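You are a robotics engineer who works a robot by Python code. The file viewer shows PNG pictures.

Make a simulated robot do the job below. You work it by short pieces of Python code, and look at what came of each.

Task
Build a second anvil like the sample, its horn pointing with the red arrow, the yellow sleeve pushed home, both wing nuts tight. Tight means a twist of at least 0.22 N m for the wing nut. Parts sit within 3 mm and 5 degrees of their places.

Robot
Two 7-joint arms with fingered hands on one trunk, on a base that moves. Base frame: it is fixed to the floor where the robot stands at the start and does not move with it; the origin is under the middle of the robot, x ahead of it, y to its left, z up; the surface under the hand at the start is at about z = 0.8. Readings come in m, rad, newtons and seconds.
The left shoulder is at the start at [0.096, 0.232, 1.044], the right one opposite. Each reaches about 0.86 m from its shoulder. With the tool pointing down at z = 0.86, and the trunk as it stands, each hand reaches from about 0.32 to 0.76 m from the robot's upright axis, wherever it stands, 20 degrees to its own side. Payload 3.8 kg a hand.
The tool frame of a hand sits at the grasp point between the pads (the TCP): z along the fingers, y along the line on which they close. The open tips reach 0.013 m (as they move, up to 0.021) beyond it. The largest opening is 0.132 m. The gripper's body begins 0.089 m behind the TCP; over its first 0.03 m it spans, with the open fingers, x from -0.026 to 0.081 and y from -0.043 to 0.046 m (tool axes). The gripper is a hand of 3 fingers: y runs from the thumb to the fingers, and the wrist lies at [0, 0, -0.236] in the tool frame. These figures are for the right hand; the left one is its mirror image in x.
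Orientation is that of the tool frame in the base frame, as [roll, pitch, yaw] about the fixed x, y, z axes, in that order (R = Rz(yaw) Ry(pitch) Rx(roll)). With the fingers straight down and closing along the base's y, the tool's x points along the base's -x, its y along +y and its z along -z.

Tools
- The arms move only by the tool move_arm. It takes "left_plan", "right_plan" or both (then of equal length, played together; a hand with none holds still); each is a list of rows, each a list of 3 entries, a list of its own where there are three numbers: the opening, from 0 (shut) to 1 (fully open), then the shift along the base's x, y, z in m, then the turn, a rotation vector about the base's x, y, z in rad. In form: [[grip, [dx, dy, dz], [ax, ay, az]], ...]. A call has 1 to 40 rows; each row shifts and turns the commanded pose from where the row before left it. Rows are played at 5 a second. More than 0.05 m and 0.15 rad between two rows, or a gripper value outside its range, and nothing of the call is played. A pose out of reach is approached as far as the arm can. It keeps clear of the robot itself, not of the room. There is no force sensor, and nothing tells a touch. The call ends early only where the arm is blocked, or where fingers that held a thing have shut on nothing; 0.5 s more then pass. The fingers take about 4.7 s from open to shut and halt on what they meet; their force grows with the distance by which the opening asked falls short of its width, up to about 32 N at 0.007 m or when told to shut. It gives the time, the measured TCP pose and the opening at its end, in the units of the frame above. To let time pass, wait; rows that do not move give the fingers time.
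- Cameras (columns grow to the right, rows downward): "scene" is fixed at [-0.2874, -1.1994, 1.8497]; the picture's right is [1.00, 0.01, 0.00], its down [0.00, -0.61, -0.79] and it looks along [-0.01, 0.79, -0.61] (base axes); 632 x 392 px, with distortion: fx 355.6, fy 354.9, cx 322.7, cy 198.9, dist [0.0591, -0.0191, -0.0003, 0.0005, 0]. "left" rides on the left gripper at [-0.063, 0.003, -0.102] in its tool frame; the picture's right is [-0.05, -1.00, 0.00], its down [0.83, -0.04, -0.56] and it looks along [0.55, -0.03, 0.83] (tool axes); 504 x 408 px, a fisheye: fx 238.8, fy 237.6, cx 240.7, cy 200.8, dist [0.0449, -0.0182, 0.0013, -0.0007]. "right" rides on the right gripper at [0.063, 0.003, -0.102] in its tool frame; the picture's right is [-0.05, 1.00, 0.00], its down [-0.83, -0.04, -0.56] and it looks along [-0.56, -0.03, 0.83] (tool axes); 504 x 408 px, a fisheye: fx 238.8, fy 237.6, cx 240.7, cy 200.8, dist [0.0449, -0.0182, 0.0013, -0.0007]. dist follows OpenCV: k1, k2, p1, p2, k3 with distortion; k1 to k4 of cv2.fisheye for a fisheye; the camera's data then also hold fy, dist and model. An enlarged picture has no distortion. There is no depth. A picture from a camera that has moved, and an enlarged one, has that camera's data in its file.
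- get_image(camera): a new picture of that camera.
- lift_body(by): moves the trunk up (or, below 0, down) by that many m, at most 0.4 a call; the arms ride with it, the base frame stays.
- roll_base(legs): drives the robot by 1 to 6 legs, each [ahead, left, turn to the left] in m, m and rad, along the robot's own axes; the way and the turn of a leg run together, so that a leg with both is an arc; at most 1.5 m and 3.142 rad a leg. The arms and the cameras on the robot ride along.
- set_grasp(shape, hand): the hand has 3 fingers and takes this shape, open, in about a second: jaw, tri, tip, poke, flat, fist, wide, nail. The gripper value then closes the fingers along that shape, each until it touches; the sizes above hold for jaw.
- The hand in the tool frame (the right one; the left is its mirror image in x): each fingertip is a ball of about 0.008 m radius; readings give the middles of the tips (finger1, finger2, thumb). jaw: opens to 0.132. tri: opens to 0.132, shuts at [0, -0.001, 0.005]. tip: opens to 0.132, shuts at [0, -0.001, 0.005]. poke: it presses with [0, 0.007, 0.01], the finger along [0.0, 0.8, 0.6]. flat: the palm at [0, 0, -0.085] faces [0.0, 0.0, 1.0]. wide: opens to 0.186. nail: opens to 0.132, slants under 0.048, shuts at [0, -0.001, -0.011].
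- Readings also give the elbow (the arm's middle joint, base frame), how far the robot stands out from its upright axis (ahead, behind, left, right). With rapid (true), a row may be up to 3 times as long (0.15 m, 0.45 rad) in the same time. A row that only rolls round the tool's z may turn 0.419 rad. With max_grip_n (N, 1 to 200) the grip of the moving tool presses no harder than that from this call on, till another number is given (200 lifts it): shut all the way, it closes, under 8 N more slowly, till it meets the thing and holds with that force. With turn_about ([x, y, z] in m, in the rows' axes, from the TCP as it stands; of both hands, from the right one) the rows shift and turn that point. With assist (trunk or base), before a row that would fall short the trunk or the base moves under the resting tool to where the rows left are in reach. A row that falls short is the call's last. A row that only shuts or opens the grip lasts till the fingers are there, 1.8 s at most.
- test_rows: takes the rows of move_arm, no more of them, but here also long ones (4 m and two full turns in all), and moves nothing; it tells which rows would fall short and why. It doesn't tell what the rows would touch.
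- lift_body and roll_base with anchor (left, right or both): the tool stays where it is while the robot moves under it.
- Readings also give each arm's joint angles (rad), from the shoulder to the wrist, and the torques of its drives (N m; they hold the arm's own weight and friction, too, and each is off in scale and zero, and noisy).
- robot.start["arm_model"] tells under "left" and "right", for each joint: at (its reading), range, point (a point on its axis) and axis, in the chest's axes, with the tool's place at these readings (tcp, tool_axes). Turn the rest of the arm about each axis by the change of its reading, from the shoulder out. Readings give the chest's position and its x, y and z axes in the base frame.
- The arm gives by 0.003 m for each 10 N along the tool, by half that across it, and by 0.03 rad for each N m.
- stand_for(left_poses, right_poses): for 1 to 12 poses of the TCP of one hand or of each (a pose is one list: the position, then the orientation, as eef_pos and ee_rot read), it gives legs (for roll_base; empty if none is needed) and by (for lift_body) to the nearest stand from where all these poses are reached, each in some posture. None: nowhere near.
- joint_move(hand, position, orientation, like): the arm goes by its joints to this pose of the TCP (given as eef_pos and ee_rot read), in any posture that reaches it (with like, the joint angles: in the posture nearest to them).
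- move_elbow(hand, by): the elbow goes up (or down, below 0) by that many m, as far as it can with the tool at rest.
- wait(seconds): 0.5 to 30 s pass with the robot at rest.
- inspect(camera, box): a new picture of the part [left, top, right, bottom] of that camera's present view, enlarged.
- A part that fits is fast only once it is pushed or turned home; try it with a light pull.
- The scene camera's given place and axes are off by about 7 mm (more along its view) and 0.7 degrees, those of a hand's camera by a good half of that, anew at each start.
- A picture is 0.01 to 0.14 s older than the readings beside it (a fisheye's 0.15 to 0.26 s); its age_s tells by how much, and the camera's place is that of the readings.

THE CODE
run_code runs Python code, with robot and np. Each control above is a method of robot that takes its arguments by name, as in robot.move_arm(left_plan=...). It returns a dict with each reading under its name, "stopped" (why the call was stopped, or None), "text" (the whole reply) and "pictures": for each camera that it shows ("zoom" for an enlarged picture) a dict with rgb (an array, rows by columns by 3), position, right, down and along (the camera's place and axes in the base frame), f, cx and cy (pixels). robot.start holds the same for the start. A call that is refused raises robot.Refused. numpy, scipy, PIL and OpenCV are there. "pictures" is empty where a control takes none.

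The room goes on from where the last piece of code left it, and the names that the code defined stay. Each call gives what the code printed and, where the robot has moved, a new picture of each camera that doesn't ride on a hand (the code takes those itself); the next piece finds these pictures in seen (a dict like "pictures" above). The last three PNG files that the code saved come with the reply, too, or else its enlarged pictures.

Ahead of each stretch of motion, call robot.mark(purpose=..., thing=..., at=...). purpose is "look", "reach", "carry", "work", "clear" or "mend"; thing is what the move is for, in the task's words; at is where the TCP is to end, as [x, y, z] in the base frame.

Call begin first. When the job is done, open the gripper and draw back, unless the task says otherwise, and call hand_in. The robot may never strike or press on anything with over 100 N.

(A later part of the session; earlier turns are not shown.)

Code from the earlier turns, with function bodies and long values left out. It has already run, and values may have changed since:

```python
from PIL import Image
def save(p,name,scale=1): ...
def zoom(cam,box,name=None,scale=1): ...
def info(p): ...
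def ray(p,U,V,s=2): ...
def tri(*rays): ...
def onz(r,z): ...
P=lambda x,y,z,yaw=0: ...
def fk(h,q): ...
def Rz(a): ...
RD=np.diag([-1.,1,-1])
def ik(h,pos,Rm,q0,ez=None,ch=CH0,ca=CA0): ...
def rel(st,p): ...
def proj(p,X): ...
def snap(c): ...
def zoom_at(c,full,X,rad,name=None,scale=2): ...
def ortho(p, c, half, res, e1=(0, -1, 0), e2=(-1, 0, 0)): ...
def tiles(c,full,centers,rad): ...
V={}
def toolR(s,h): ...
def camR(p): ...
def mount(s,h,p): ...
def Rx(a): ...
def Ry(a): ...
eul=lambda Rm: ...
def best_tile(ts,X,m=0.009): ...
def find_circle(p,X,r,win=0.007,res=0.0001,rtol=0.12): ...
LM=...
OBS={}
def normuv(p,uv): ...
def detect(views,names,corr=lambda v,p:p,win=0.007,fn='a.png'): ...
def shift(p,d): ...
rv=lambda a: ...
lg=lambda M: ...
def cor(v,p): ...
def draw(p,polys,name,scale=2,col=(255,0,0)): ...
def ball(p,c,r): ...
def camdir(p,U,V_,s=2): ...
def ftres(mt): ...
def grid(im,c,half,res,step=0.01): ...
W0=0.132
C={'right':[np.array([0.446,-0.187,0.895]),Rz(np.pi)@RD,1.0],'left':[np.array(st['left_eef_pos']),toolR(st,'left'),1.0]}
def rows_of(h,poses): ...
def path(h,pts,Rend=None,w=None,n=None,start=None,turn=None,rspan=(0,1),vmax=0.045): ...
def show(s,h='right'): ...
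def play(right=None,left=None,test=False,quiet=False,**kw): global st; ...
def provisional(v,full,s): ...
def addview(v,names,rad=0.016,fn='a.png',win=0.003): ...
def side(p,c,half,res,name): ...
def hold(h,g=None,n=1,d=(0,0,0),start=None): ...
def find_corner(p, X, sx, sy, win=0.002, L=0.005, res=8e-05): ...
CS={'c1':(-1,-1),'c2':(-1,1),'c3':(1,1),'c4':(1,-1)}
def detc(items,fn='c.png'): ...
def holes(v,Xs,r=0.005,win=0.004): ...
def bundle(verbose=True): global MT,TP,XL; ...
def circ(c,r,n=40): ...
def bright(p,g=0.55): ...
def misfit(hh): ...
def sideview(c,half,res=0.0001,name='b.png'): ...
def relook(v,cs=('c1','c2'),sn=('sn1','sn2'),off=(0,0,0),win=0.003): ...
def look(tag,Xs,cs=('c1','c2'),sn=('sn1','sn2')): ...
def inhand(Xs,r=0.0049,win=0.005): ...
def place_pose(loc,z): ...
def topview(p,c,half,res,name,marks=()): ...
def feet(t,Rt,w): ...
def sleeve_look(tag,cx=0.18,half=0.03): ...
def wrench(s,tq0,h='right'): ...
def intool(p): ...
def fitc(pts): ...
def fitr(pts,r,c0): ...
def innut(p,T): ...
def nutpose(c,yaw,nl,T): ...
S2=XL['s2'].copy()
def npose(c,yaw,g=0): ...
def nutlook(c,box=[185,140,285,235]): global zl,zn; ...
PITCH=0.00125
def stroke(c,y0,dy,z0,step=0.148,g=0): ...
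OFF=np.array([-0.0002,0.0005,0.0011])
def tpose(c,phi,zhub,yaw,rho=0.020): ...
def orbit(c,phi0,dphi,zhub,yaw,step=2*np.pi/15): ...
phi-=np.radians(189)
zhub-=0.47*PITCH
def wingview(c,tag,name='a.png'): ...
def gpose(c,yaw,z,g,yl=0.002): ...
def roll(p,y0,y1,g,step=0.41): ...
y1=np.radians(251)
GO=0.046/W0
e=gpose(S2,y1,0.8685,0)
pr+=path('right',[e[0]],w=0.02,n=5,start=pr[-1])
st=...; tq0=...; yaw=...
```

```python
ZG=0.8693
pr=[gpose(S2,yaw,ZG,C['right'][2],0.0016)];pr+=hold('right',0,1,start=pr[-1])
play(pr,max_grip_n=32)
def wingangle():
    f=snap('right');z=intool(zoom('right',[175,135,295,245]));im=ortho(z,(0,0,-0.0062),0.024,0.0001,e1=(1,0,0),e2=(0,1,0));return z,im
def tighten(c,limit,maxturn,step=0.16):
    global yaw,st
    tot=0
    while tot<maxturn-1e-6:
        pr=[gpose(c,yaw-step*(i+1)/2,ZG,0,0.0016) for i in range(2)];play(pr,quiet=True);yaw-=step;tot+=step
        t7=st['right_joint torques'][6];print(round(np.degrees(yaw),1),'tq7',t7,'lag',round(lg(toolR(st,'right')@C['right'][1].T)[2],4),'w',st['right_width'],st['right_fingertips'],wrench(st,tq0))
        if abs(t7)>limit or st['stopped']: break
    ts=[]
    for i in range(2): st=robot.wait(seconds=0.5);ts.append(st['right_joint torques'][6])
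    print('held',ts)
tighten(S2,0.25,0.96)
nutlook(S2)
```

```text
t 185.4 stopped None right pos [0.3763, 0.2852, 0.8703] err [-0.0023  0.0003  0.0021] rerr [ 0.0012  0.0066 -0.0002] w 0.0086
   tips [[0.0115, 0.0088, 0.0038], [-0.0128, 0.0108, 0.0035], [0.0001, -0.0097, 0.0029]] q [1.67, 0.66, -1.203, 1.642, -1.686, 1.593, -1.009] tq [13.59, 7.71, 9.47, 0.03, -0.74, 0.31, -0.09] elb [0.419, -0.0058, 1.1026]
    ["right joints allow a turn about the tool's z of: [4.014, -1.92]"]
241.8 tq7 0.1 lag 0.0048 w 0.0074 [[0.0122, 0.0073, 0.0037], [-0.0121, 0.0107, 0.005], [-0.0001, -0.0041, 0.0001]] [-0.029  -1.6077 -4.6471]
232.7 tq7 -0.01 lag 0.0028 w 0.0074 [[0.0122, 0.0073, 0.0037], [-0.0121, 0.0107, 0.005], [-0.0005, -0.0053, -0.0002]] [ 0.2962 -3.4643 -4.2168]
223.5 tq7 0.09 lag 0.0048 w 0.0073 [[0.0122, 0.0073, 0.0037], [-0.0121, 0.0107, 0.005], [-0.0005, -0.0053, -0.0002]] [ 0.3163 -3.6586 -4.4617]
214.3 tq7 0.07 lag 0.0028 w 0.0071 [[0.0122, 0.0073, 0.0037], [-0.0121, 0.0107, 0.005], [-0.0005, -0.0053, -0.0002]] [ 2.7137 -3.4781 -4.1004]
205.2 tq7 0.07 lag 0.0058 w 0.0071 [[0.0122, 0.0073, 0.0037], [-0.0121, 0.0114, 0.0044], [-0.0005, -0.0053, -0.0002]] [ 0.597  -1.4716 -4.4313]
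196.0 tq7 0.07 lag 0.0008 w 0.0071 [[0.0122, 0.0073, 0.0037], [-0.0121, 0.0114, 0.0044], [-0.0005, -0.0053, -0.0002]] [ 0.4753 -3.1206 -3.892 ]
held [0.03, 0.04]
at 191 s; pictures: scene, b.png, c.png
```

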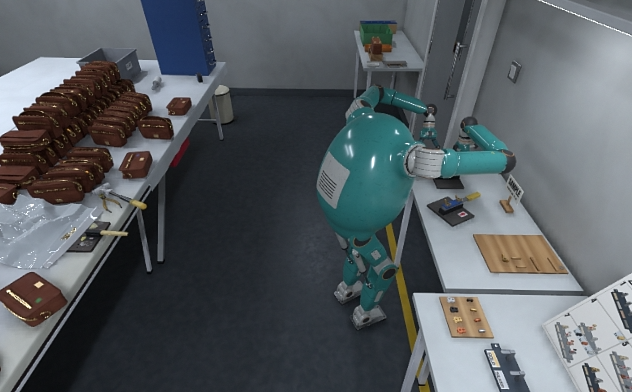

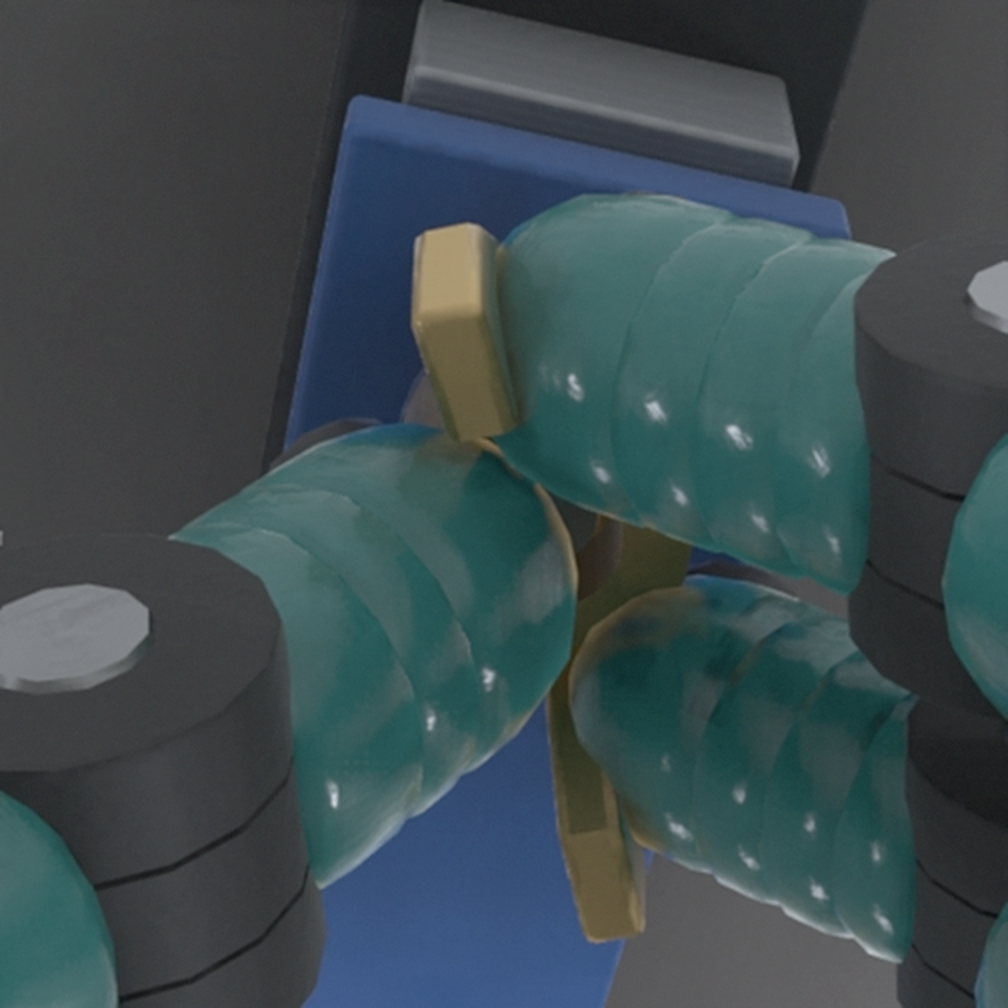

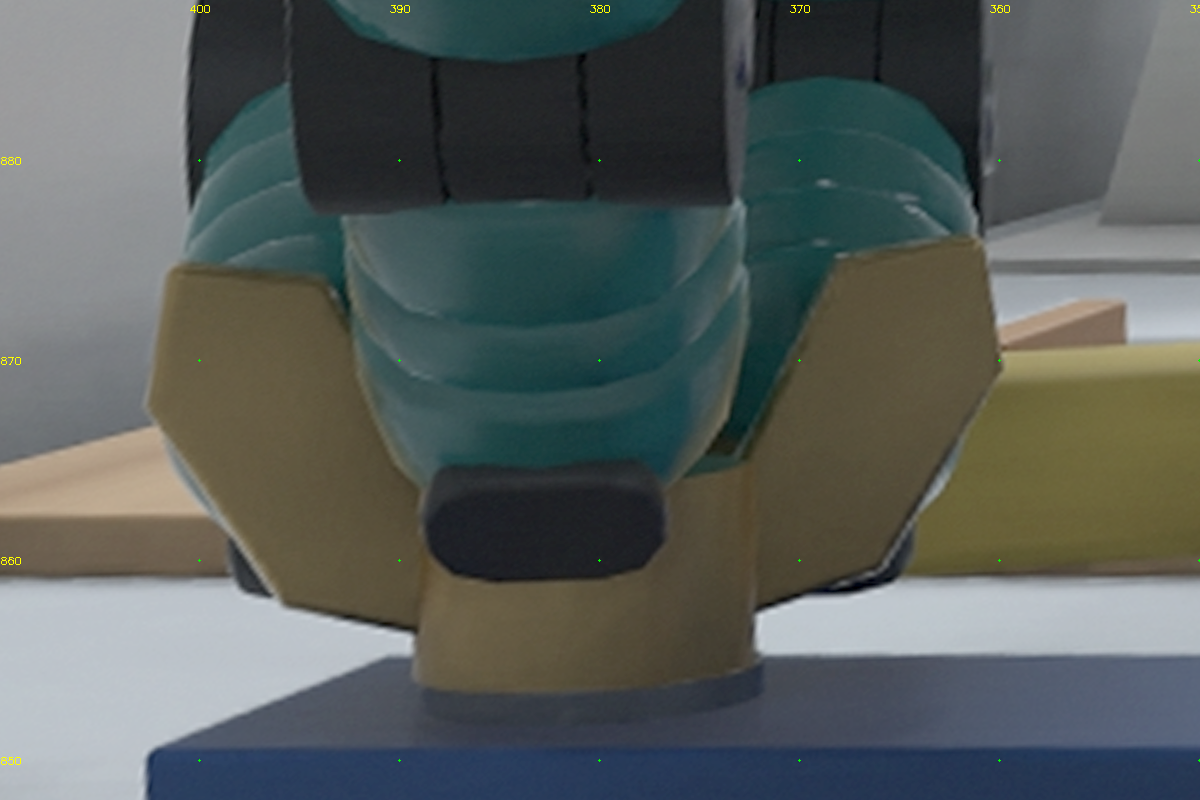

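```python
tighten(S2,0.22,1.4,step=0.2)
nutlook(S2)
```

```text
184.5 tq7 0.08 lag 0.0008 w 0.007 [[0.0122, 0.0073, 0.0037], [-0.0121, 0.0114, 0.0044], [-0.0005, -0.0053, -0.0002]] [ 0.2529 -0.8313 -4.3467]
173.1 tq7 0.06 lag 0.0038 w 0.007 [[0.0122, 0.0073, 0.0037], [-0.0121, 0.0114, 0.0044], [-0.0005, -0.0053, -0.0002]] [ 0.2198  0.649  -4.6292]
161.6 tq7 0.09 lag 0.0048 w 0.007 [[0.0122, 0.0073, 0.0037], [-0.0121, 0.0114, 0.0044], [-0.0005, -0.0053, -0.0002]] [-0.1066  0.0964 -4.8187]
150.2 tq7 0.09 lag 0.0048 w 0.007 [[0.0122, 0.0073, 0.0037], [-0.0121, 0.0114, 0.0044], [-0.0005, -0.0053, -0.0002]] [-2.9209 -0.7103 -4.9095]
138.7 tq7 0.11 lag 0.0048 w 0.007 [[0.0122, 0.0073, 0.0037], [-0.0121, 0.0114, 0.0044], [-0.0005, -0.0053, -0.0002]] [ 0.1949  0.5205 -5.2909]
127.2 tq7 0.02 lag 0.0038 w 0.007 [[0.0122, 0.0073, 0.0037], [-0.0121, 0.0114, 0.0044], [-0.0005, -0.0053, -0.0002]] [-1.2    -1.2161 -4.5453]
115.8 tq7 0.14 lag 0.0038 w 0.0071 [[0.0122, 0.0073, 0.0037], [-0.0121, 0.0114, 0.0044], [-0.0005, -0.0053, -0.0002]] [-0.9406  2.5517 -5.545 ]
held [0.09, 0.14]
at 197 s; pictures: scene, b.png, c.png
```

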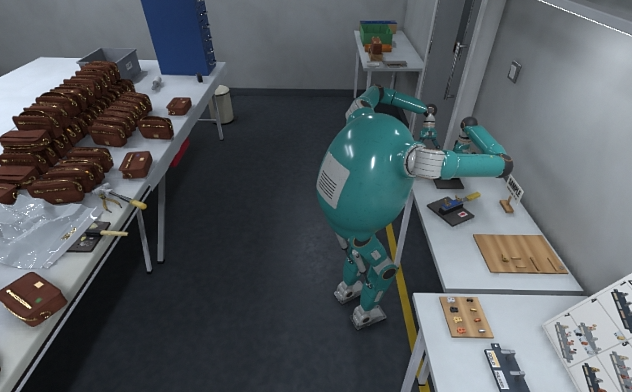

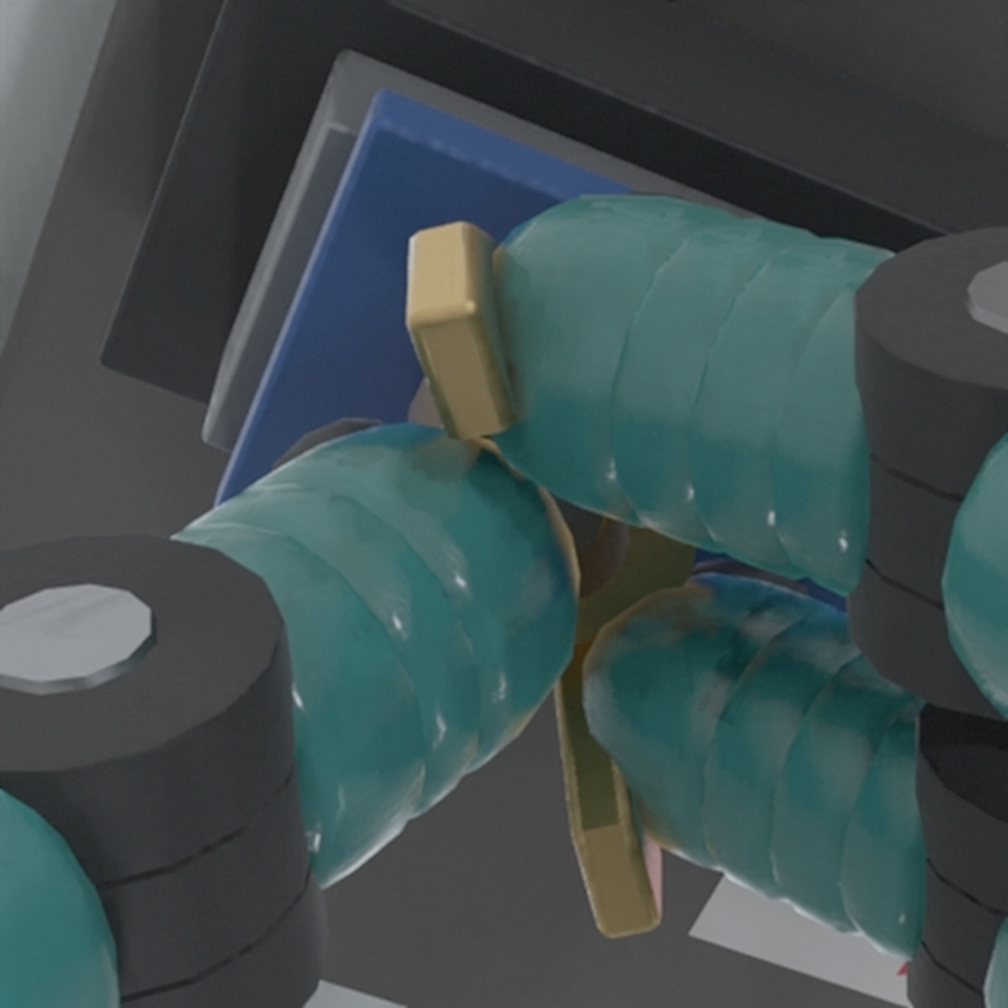

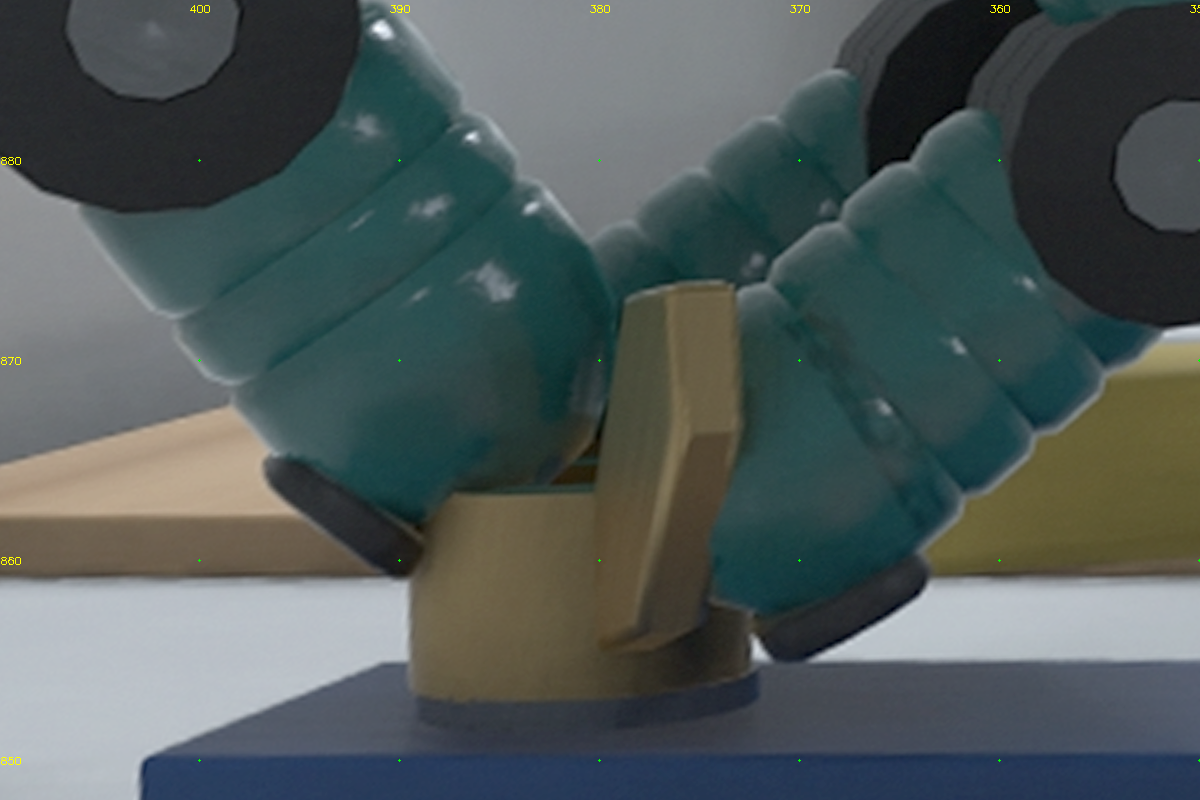

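```python
tighten(S2,0.27,1.44,step=0.18)
nutlook(S2)
```

```text
105.5 tq7 0.14 lag 0.0048 w 0.0071 [[0.0122, 0.0073, 0.0037], [-0.0121, 0.0114, 0.0044], [-0.0005, -0.0053, -0.0002]] [-0.0839  4.016  -5.1252]
95.2 tq7 0.2 lag 0.0078 w 0.0071 [[0.012, 0.0065, 0.003], [-0.0121, 0.0114, 0.0044], [-0.0005, -0.0053, -0.0002]] [-0.1421  3.96   -5.2812]
84.8 tq7 0.23 lag 0.0078 w 0.0071 [[0.0121, 0.006, 0.0038], [-0.0121, 0.0115, 0.0047], [-0.0005, -0.0053, -0.0002]] [-1.0919  4.1511 -5.2532]
74.5 tq7 0.22 lag 0.0098 w 0.0073 [[0.0122, 0.0047, 0.0035], [-0.0121, 0.0115, 0.0047], [-0.0005, -0.0053, -0.0002]] [-1.1518  3.1355 -6.0042]
64.2 tq7 0.32 lag 0.0078 w 0.0067 [[0.012, 0.0045, 0.0021], [-0.0121, 0.0115, 0.0047], [-0.0005, -0.0053, -0.0002]] [ 2.3782  4.4807 -5.4616]
held [0.31, 0.31]
at 202 s; pictures: scene, b.png, c.png
```

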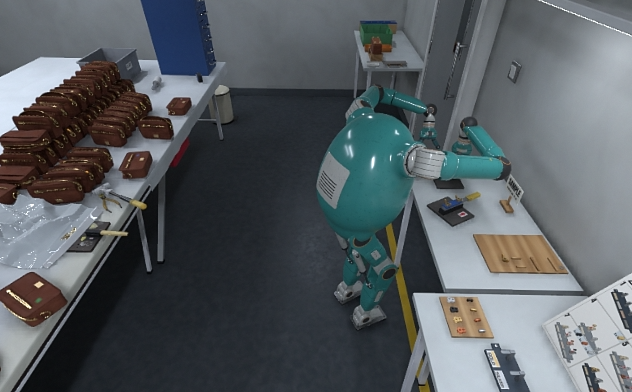

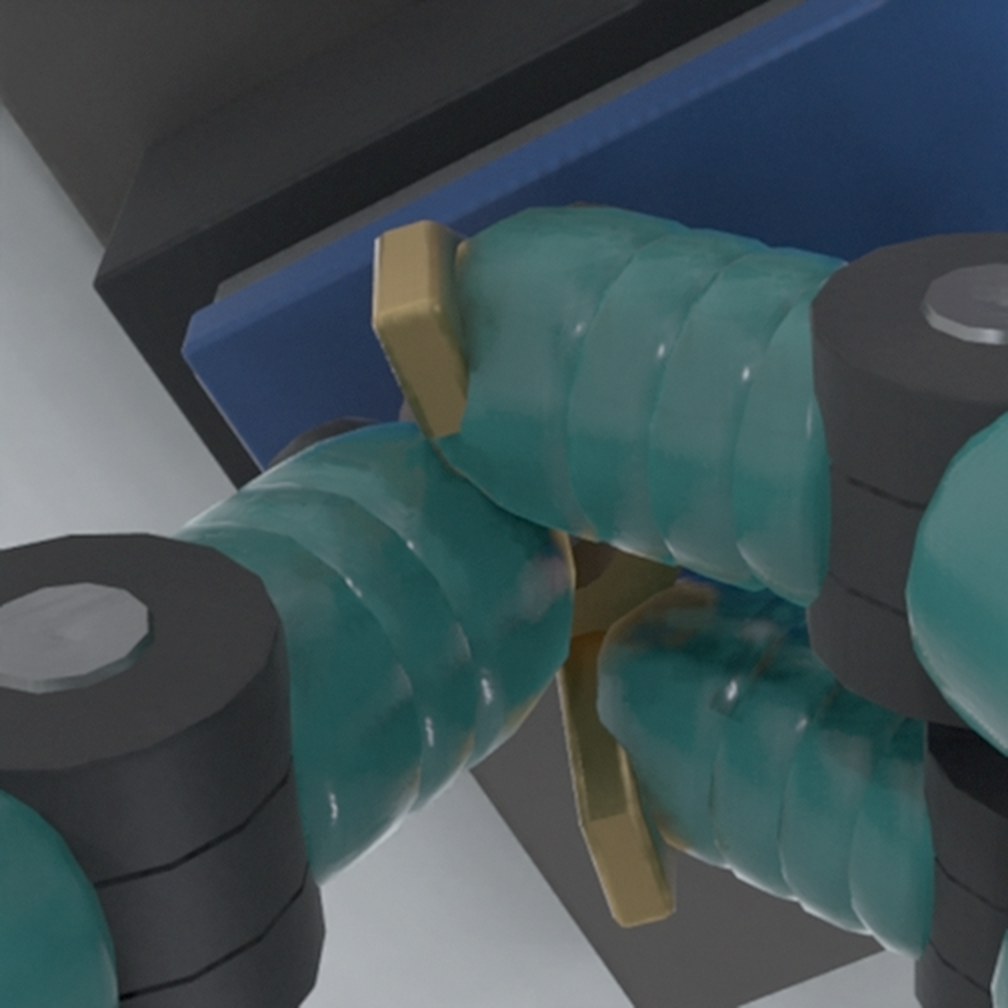

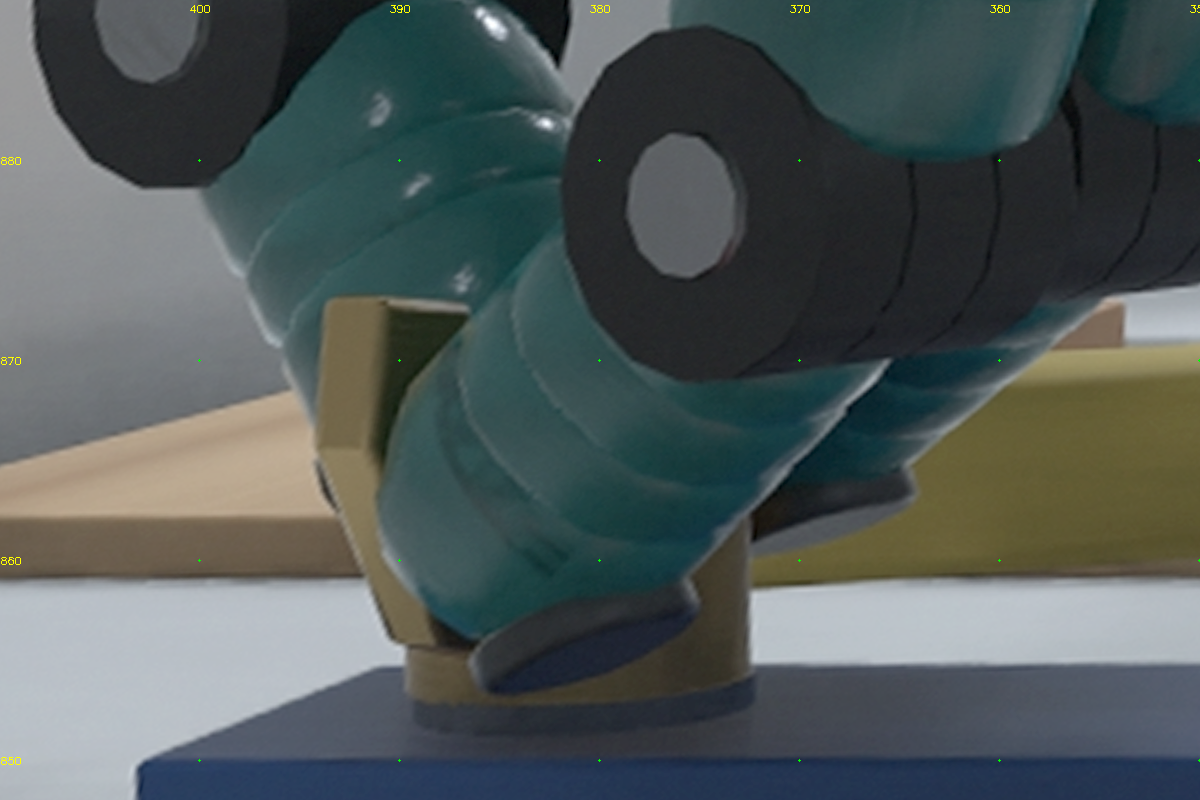

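```python
tighten(S2,0.37,0.24,step=0.12)
nutlook(S2)
save(snap('right'),'a.png',2)
```

```text
57.3 tq7 0.35 lag 0.0108 w 0.0066 [[0.0118, 0.0039, 0.0022], [-0.0121, 0.0115, 0.0047], [-0.0005, -0.0053, -0.0002]] [ 3.0449  4.8979 -5.0861]
50.5 tq7 0.4 lag 0.0158 w 0.0066 [[0.0118, 0.0039, 0.0022], [-0.0117, 0.013, 0.0055], [-0.0005, -0.0053, -0.0002]] [ 1.9287  4.0159 -5.2757]
held [0.35, 0.37]
at 205 s; pictures: scene, b.png, c.png, a.png
```

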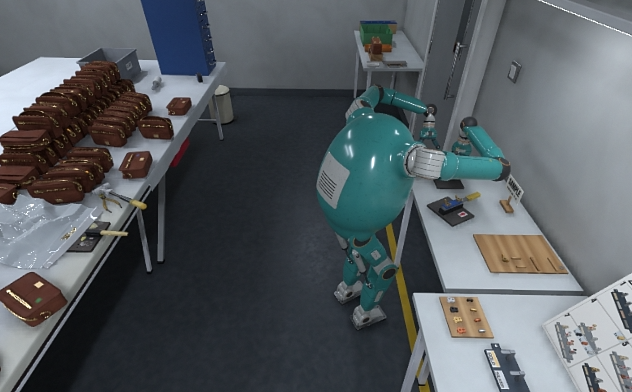

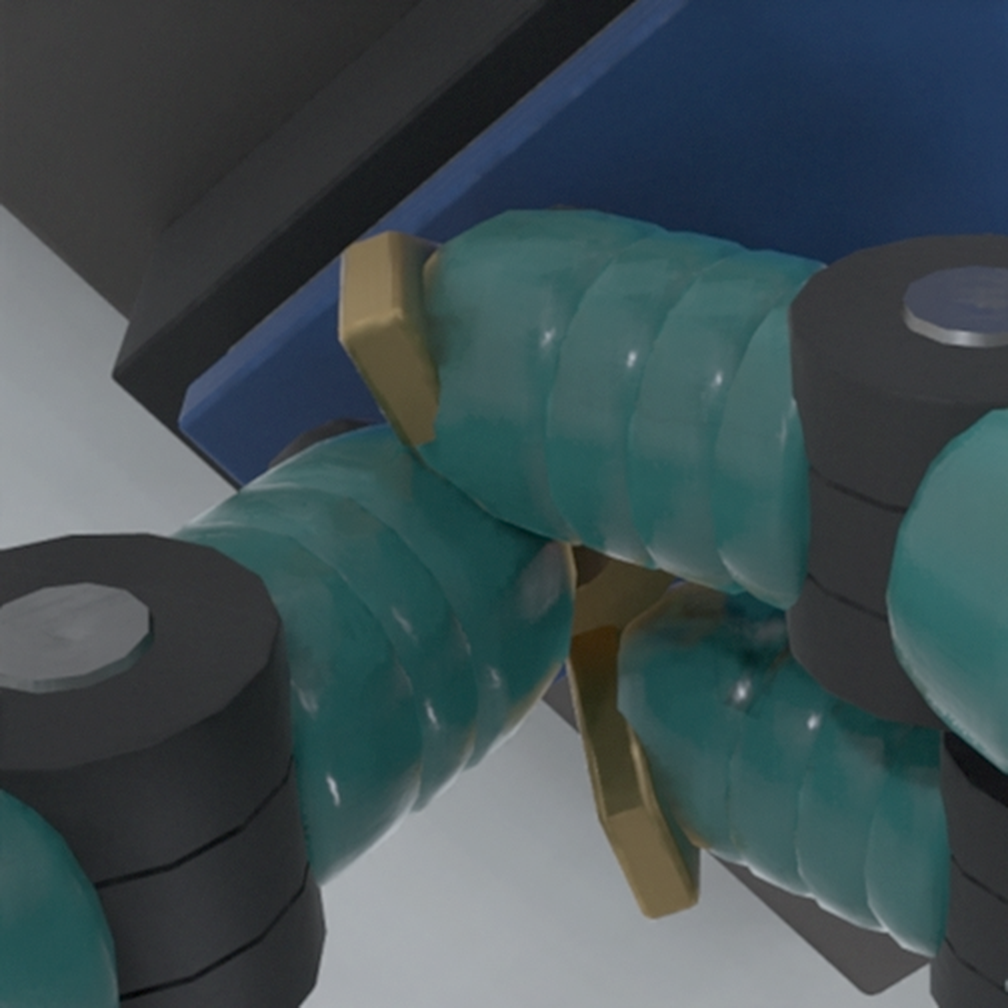

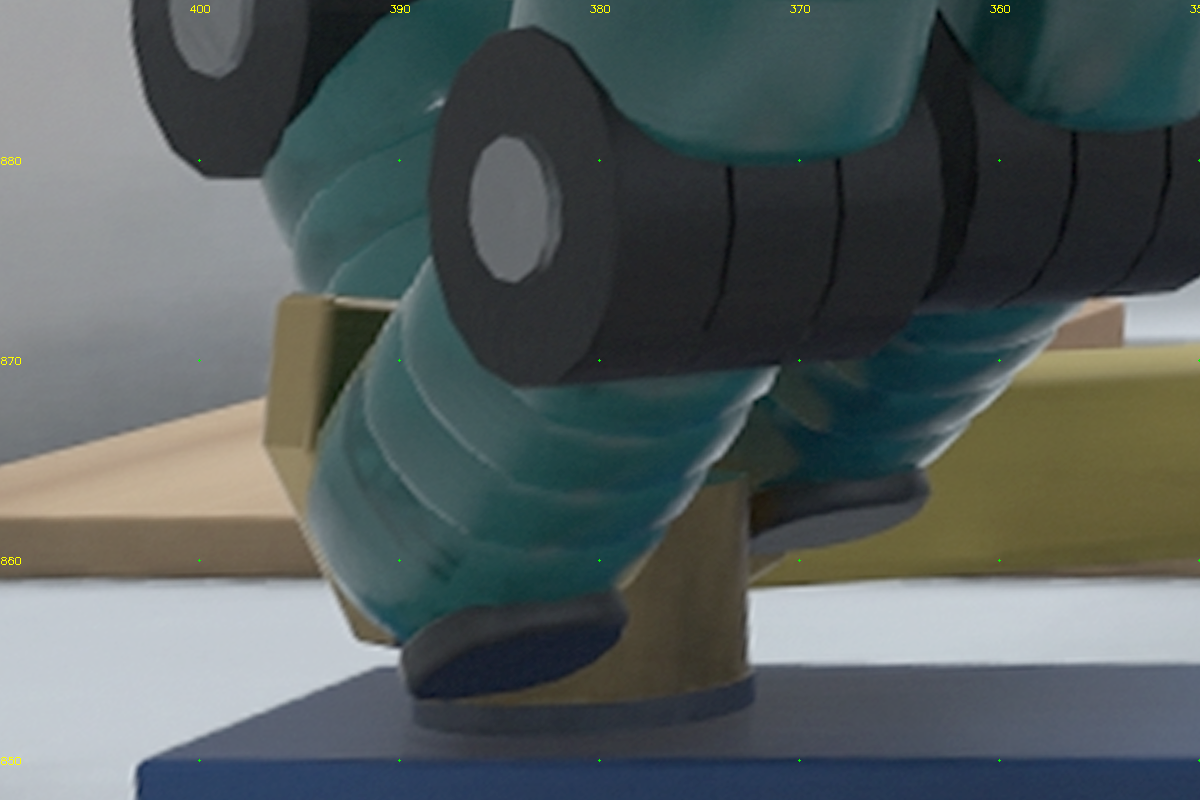

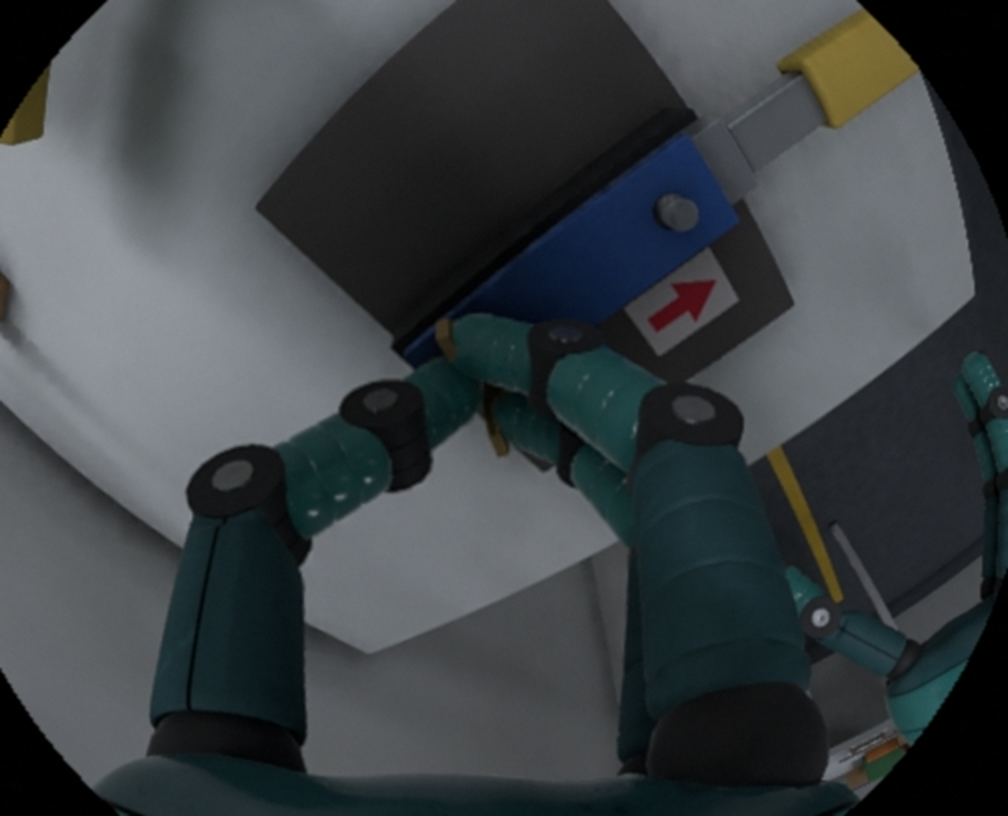

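```python
p0=C['right'][0].copy()
robot.mark(purpose="clear",thing="first wing nut",at=[float(p0[0]),float(p0[1]),0.915])
pl=hold('right',0.028/W0,1)
pl+=path('right',[(p0[0],p0[1],0.915)],start=pl[-1],n=4)
play(pl)
st=robot.wait(seconds=0.5)
addview('R34',['s1'])
save(V['R34'][0],'b.png',2)
zl=sideview((0.347,0.285,0.86),(0.06,0.03),0.0001,'c.png')
```

```text
t 206.6 stopped None right pos [0.3809, 0.2837, 0.915] err [-0.0005  0.0003  0.    ] rerr [ 0.0035 -0.0021  0.0028] w 0.0278
   tips [[0.0116, 0.0224, 0.0052], [-0.0115, 0.0212, 0.0047], [0.0, -0.0228, 0.0041]] q [1.649, 0.646, -1.035, 1.653, -1.705, 1.754, 2.48] tq [14.17, 6.75, 9.98, 1.19, 0.06, 0.06, 0.0] elb [0.4152, -0.0097, 1.1006]
    ["right joints allow a turn about the tool's z of: [0.524, -5.411]"]
R34 s1 [0.3131 0.2838 0.8625] 0.00326
at 207 s; pictures: scene, a.png, b.png, c.png
```

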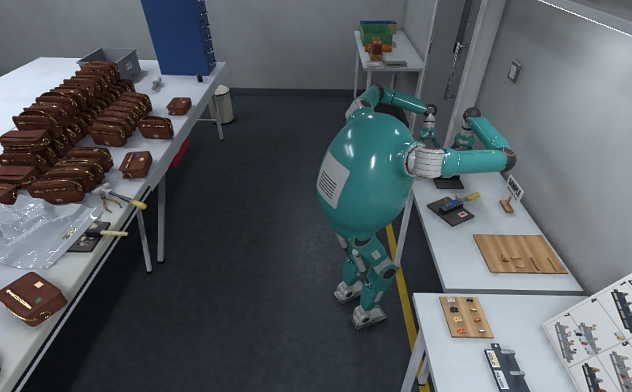

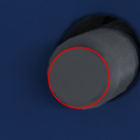

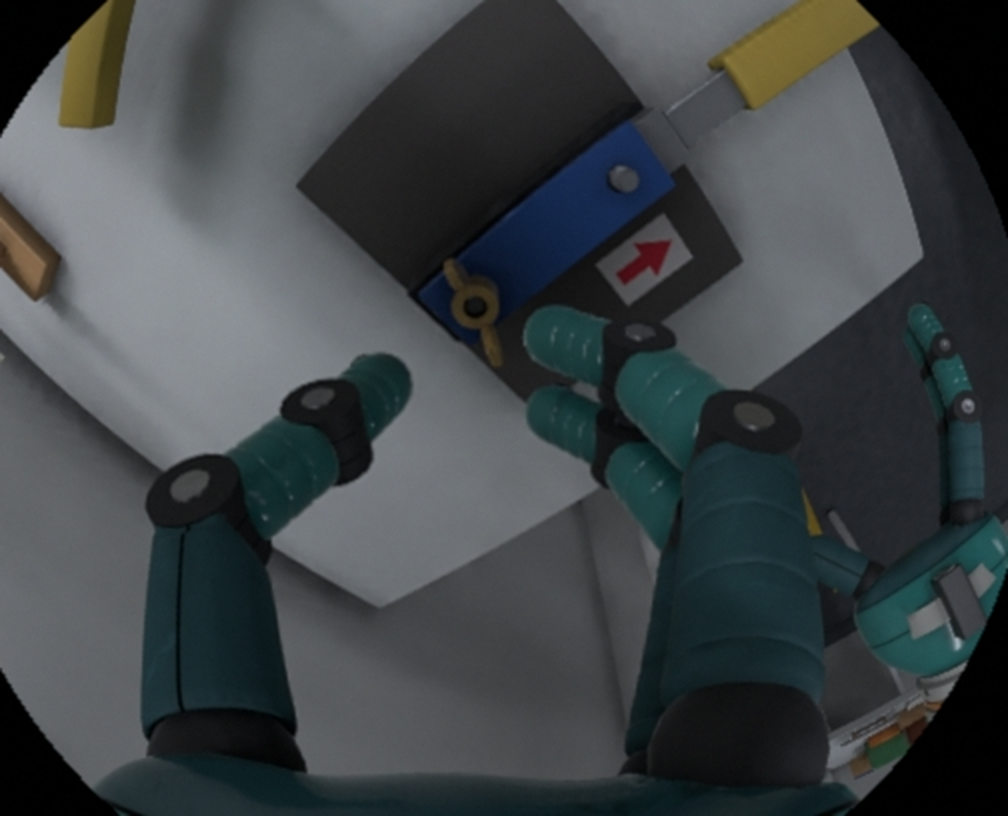

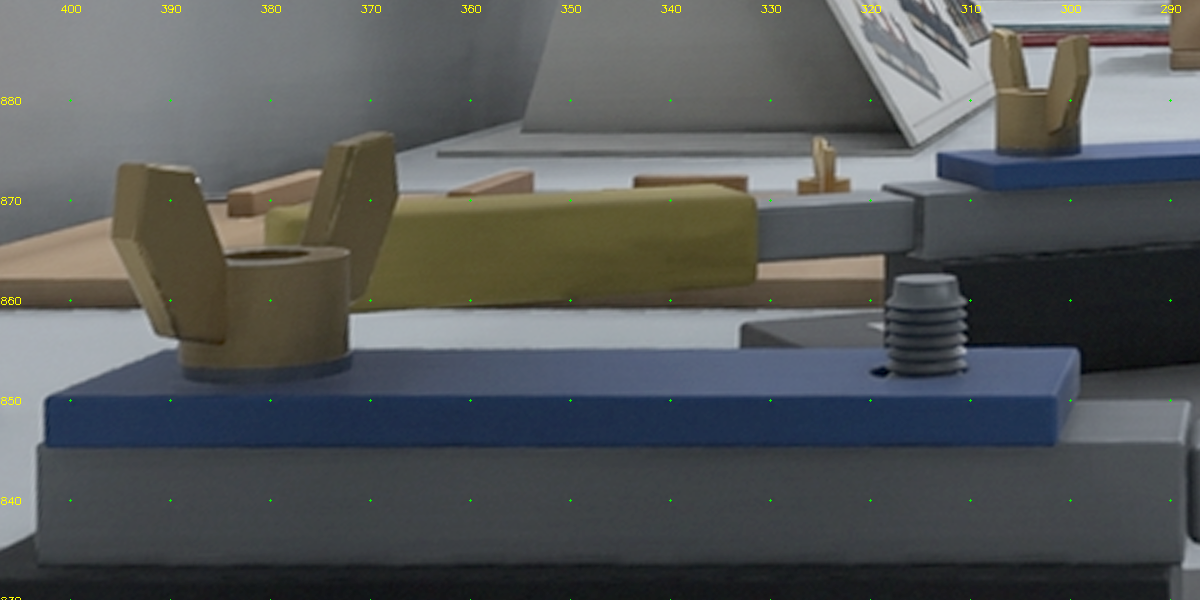

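```python
OBS.pop(('R34','s1'),None)
print([k for k in OBS if k[0]=='L5'])
fl=snap('left')
tl=tiles('left',cor('L5',fl),[LM[k][0] for k in ('c1','c2','c3','c4','s1')],0.016)
ims=[]
for k in ('c1','c2','c3','c4'):
    for ts in (V['L5'][1],tl):
        p=best_tile([cor('L5',t) for t in ts],LM[k][0],0.005)
        if p is None: print(k,'none');continue
        Xc,dd=find_corner(p,LM[k][0],*CS[k],win=0.002);ims.append(dd);print(k,Xc-LM[k][0])
Image.fromarray(np.hstack(ims)).save('a.png')
p=best_tile([cor('L5',t) for t in tl],LM['s1'][0],0.005)
side(p,(0.3139,0.2848,0.858),(0.012,0.008),0.00002,'b.png')
tr=tiles('right',cor('R34',V['R34'][0]),[LM[k][0] for k in ('c1','c2','c3','c4')],0.016)
V['R34']=(V['R34'][0],V['R34'][1]+tr)
for k in ('c1','c2','c3','c4'):
    p=best_tile([cor('R34',t) for t in V['R34'][1]],LM[k][0],0.005)
    Xc,dd=find_corner(p,LM[k][0],*CS[k],win=0.003);print('R',k,Xc-LM[k][0])
```

```text
[('L5', 's1'), ('L5', 's2'), ('L5', 'c1'), ('L5', 'c2'), ('L5', 'c3')]
c1 [0. 0. 0.]
c1 [0.0003 0.0011 0.    ]
c2 [0. 0. 0.]
c2 [0.0003 0.0011 0.    ]
c3 [ 0.     -0.0001  0.    ]
c3 [0.0004 0.0011 0.    ]
c4 [-0.  0.  0.]
c4 [0.0004 0.001  0.    ]
R c1 [-0.0006 -0.0009  0.    ]
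R c2 [-0.0006 -0.0008  0.    ]
R c3 [-0.0005 -0.0008  0.    ]
R c4 [-0.0005 -0.0009  0.    ]
at 207 s; pictures: a.png, b.png
```

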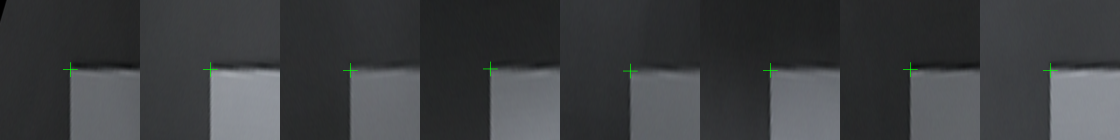

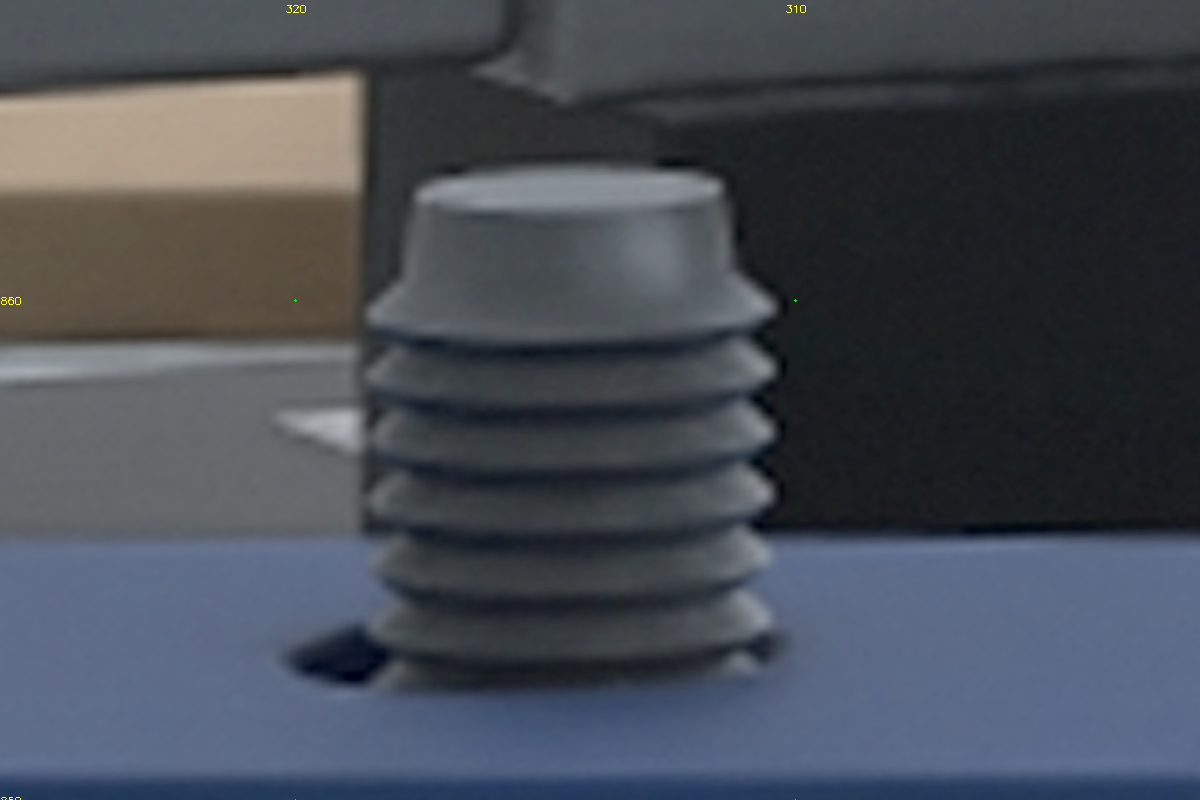

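```python
sc=snap('scene')
zs=zoom('scene',[430,90,530,190],'a.png',2)
save(fl,'b.png',2)
p=np.array(st['right_eef_pos'])
for dz in (0,0.089,0.138,0.18,0.236,0.28):
    print(dz,proj(zs,p+[0,0,dz])*2,proj(zs,p+[0.045,0,dz])*2,proj(zs,p+[-0.045,0,dz])*2)
print(zs['rgb'].shape)
```

```text
0 [[504.4066 580.5215]] [[576.7279 580.7939]] [[432.1059 580.2491]]
0.089 [[539.5701 455.4267]] [[614.2334 455.6895]] [[464.9288 455.1639]]
0.138 [[559.9172 383.0416]] [[635.9358 383.2985]] [[483.9213 382.7849]]
0.18 [[577.9533 318.8778]] [[655.1734 319.1289]] [[500.7566 318.6267]]
0.236 [[602.9052 230.111 ]] [[681.7876 230.3537]] [[524.0471 229.8683]]
0.28 [[623.2749 157.6452]] [[703.5146 157.8807]] [[543.0605 157.4098]]
(389, 632, 3)
at 207 s; pictures: a.png, b.png
```

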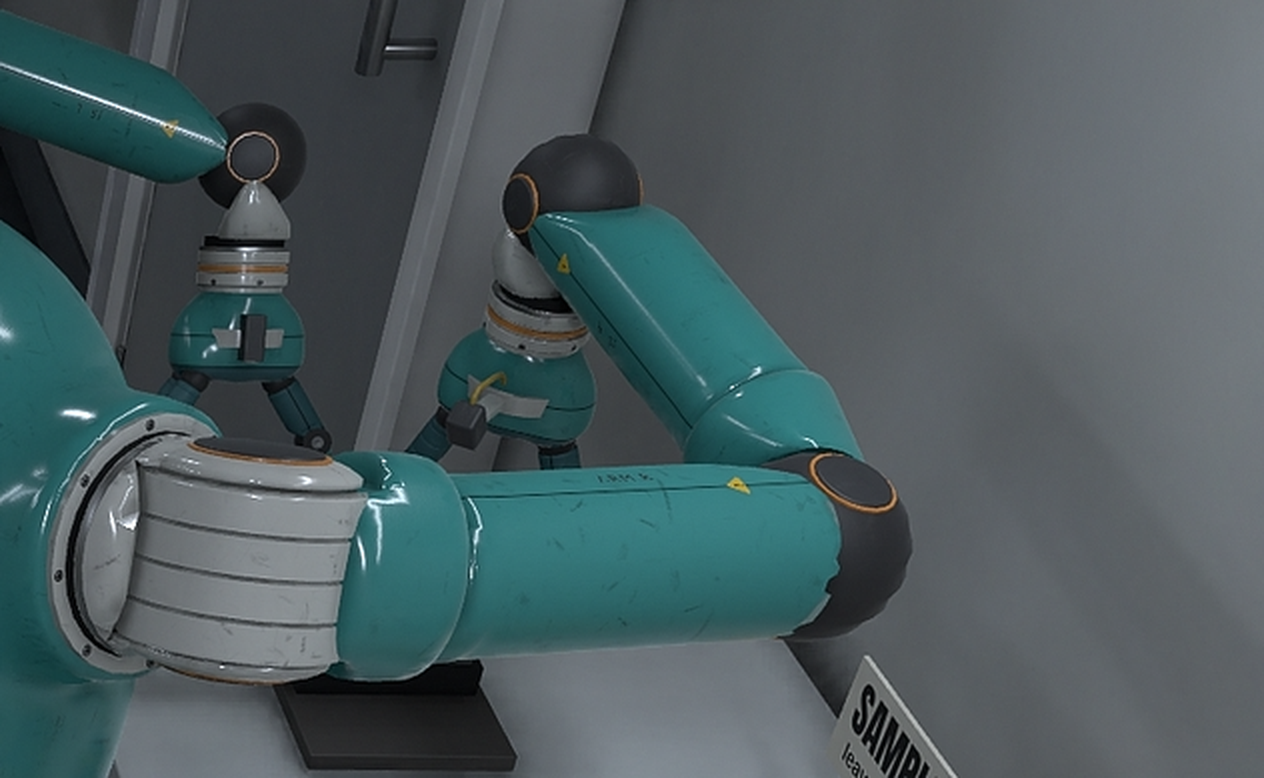

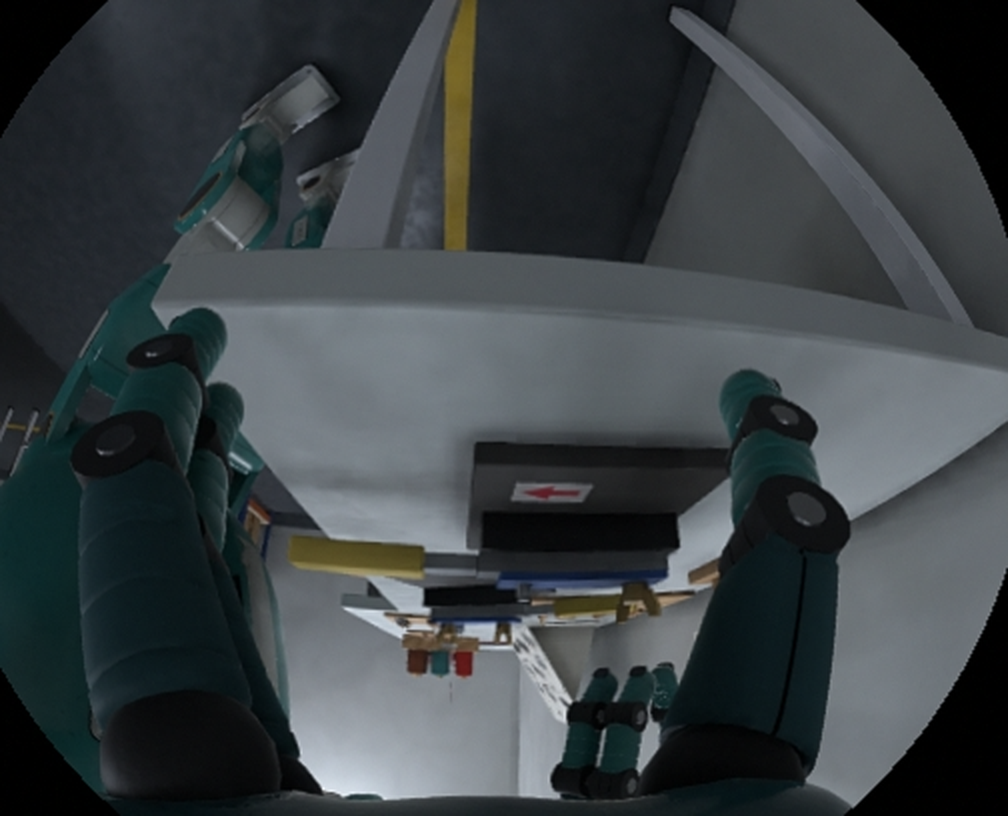

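```python
W2=LM['w2'][0].copy()
goal=np.array([W2[0]-0.0005,W2[1]-0.002,0.835])
pl=path('right',[(0.43,0.05,0.918),(0.52,-0.19,0.905),(0.60,-0.285,0.868),goal],Rend=RD,w=0.027,n=24,start=[C['right'][0],C['right'][1],1.0])
if play(pl,test=True):
    robot.mark(purpose="reach",thing="second washer",at=[float(W2[0]),float(W2[1]-0.002),0.805])
    st=robot.set_grasp(shape='nail',hand='right');C['right'][2]=1.0
    play(pl)
    st=robot.wait(seconds=0.5);show(st)
    addview('R35',['w2','n1'])
    save(V['R35'][0],'b.png',2)
```

```text
every row is in reach
right fingertips at the last pose, as now bent (base frame): [[0.601, -0.272, 0.831], [0.625, -0.272, 0.831], [0.613, -0.317, 0.832]]
t 213.3 stopped None right pos [0.6128, -0.2942, 0.8359] err [0.     0.0006 0.0009] rerr [ 0.0036  0.001  -0.0026] w 0.0271
   tips [[0.0121, 0.0187, -0.0133], [-0.0121, 0.0192, -0.0132], [-0.0002, -0.0205, -0.0143]] q [0.93, 1.665, -0.942, 1.159, -1.304, 1.269, 1.785] tq [6.74, 21.76, 7.96, -0.82, -0.1, -0.17, 0.05] elb [0.3288, -0.3291, 1.1526]
    ["right joints allow a turn about the tool's z of: [1.222, -4.712]"]
t 213.8 stopped None right pos [0.6129, -0.2941, 0.8361] err [0.0001 0.0007 0.0011] rerr [ 0.0036 -0.001  -0.0026] w 0.0253
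   tips [[0.0113, 0.0206, -0.0107], [-0.0122, 0.021, -0.0109], [0.001, -0.0224, -0.0129]] q [0.93, 1.667, -0.942, 1.161, -1.304, 1.269, 1.787] tq [6.56, 21.73, 8.01, -0.81, 0.02, -0.04, 0.02] elb [0.3288, -0.3291, 1.1526]
R35 w2 [ 0.6126 -0.2933  0.8103] 0.008
at 214 s; pictures: scene, a.png, b.png
```

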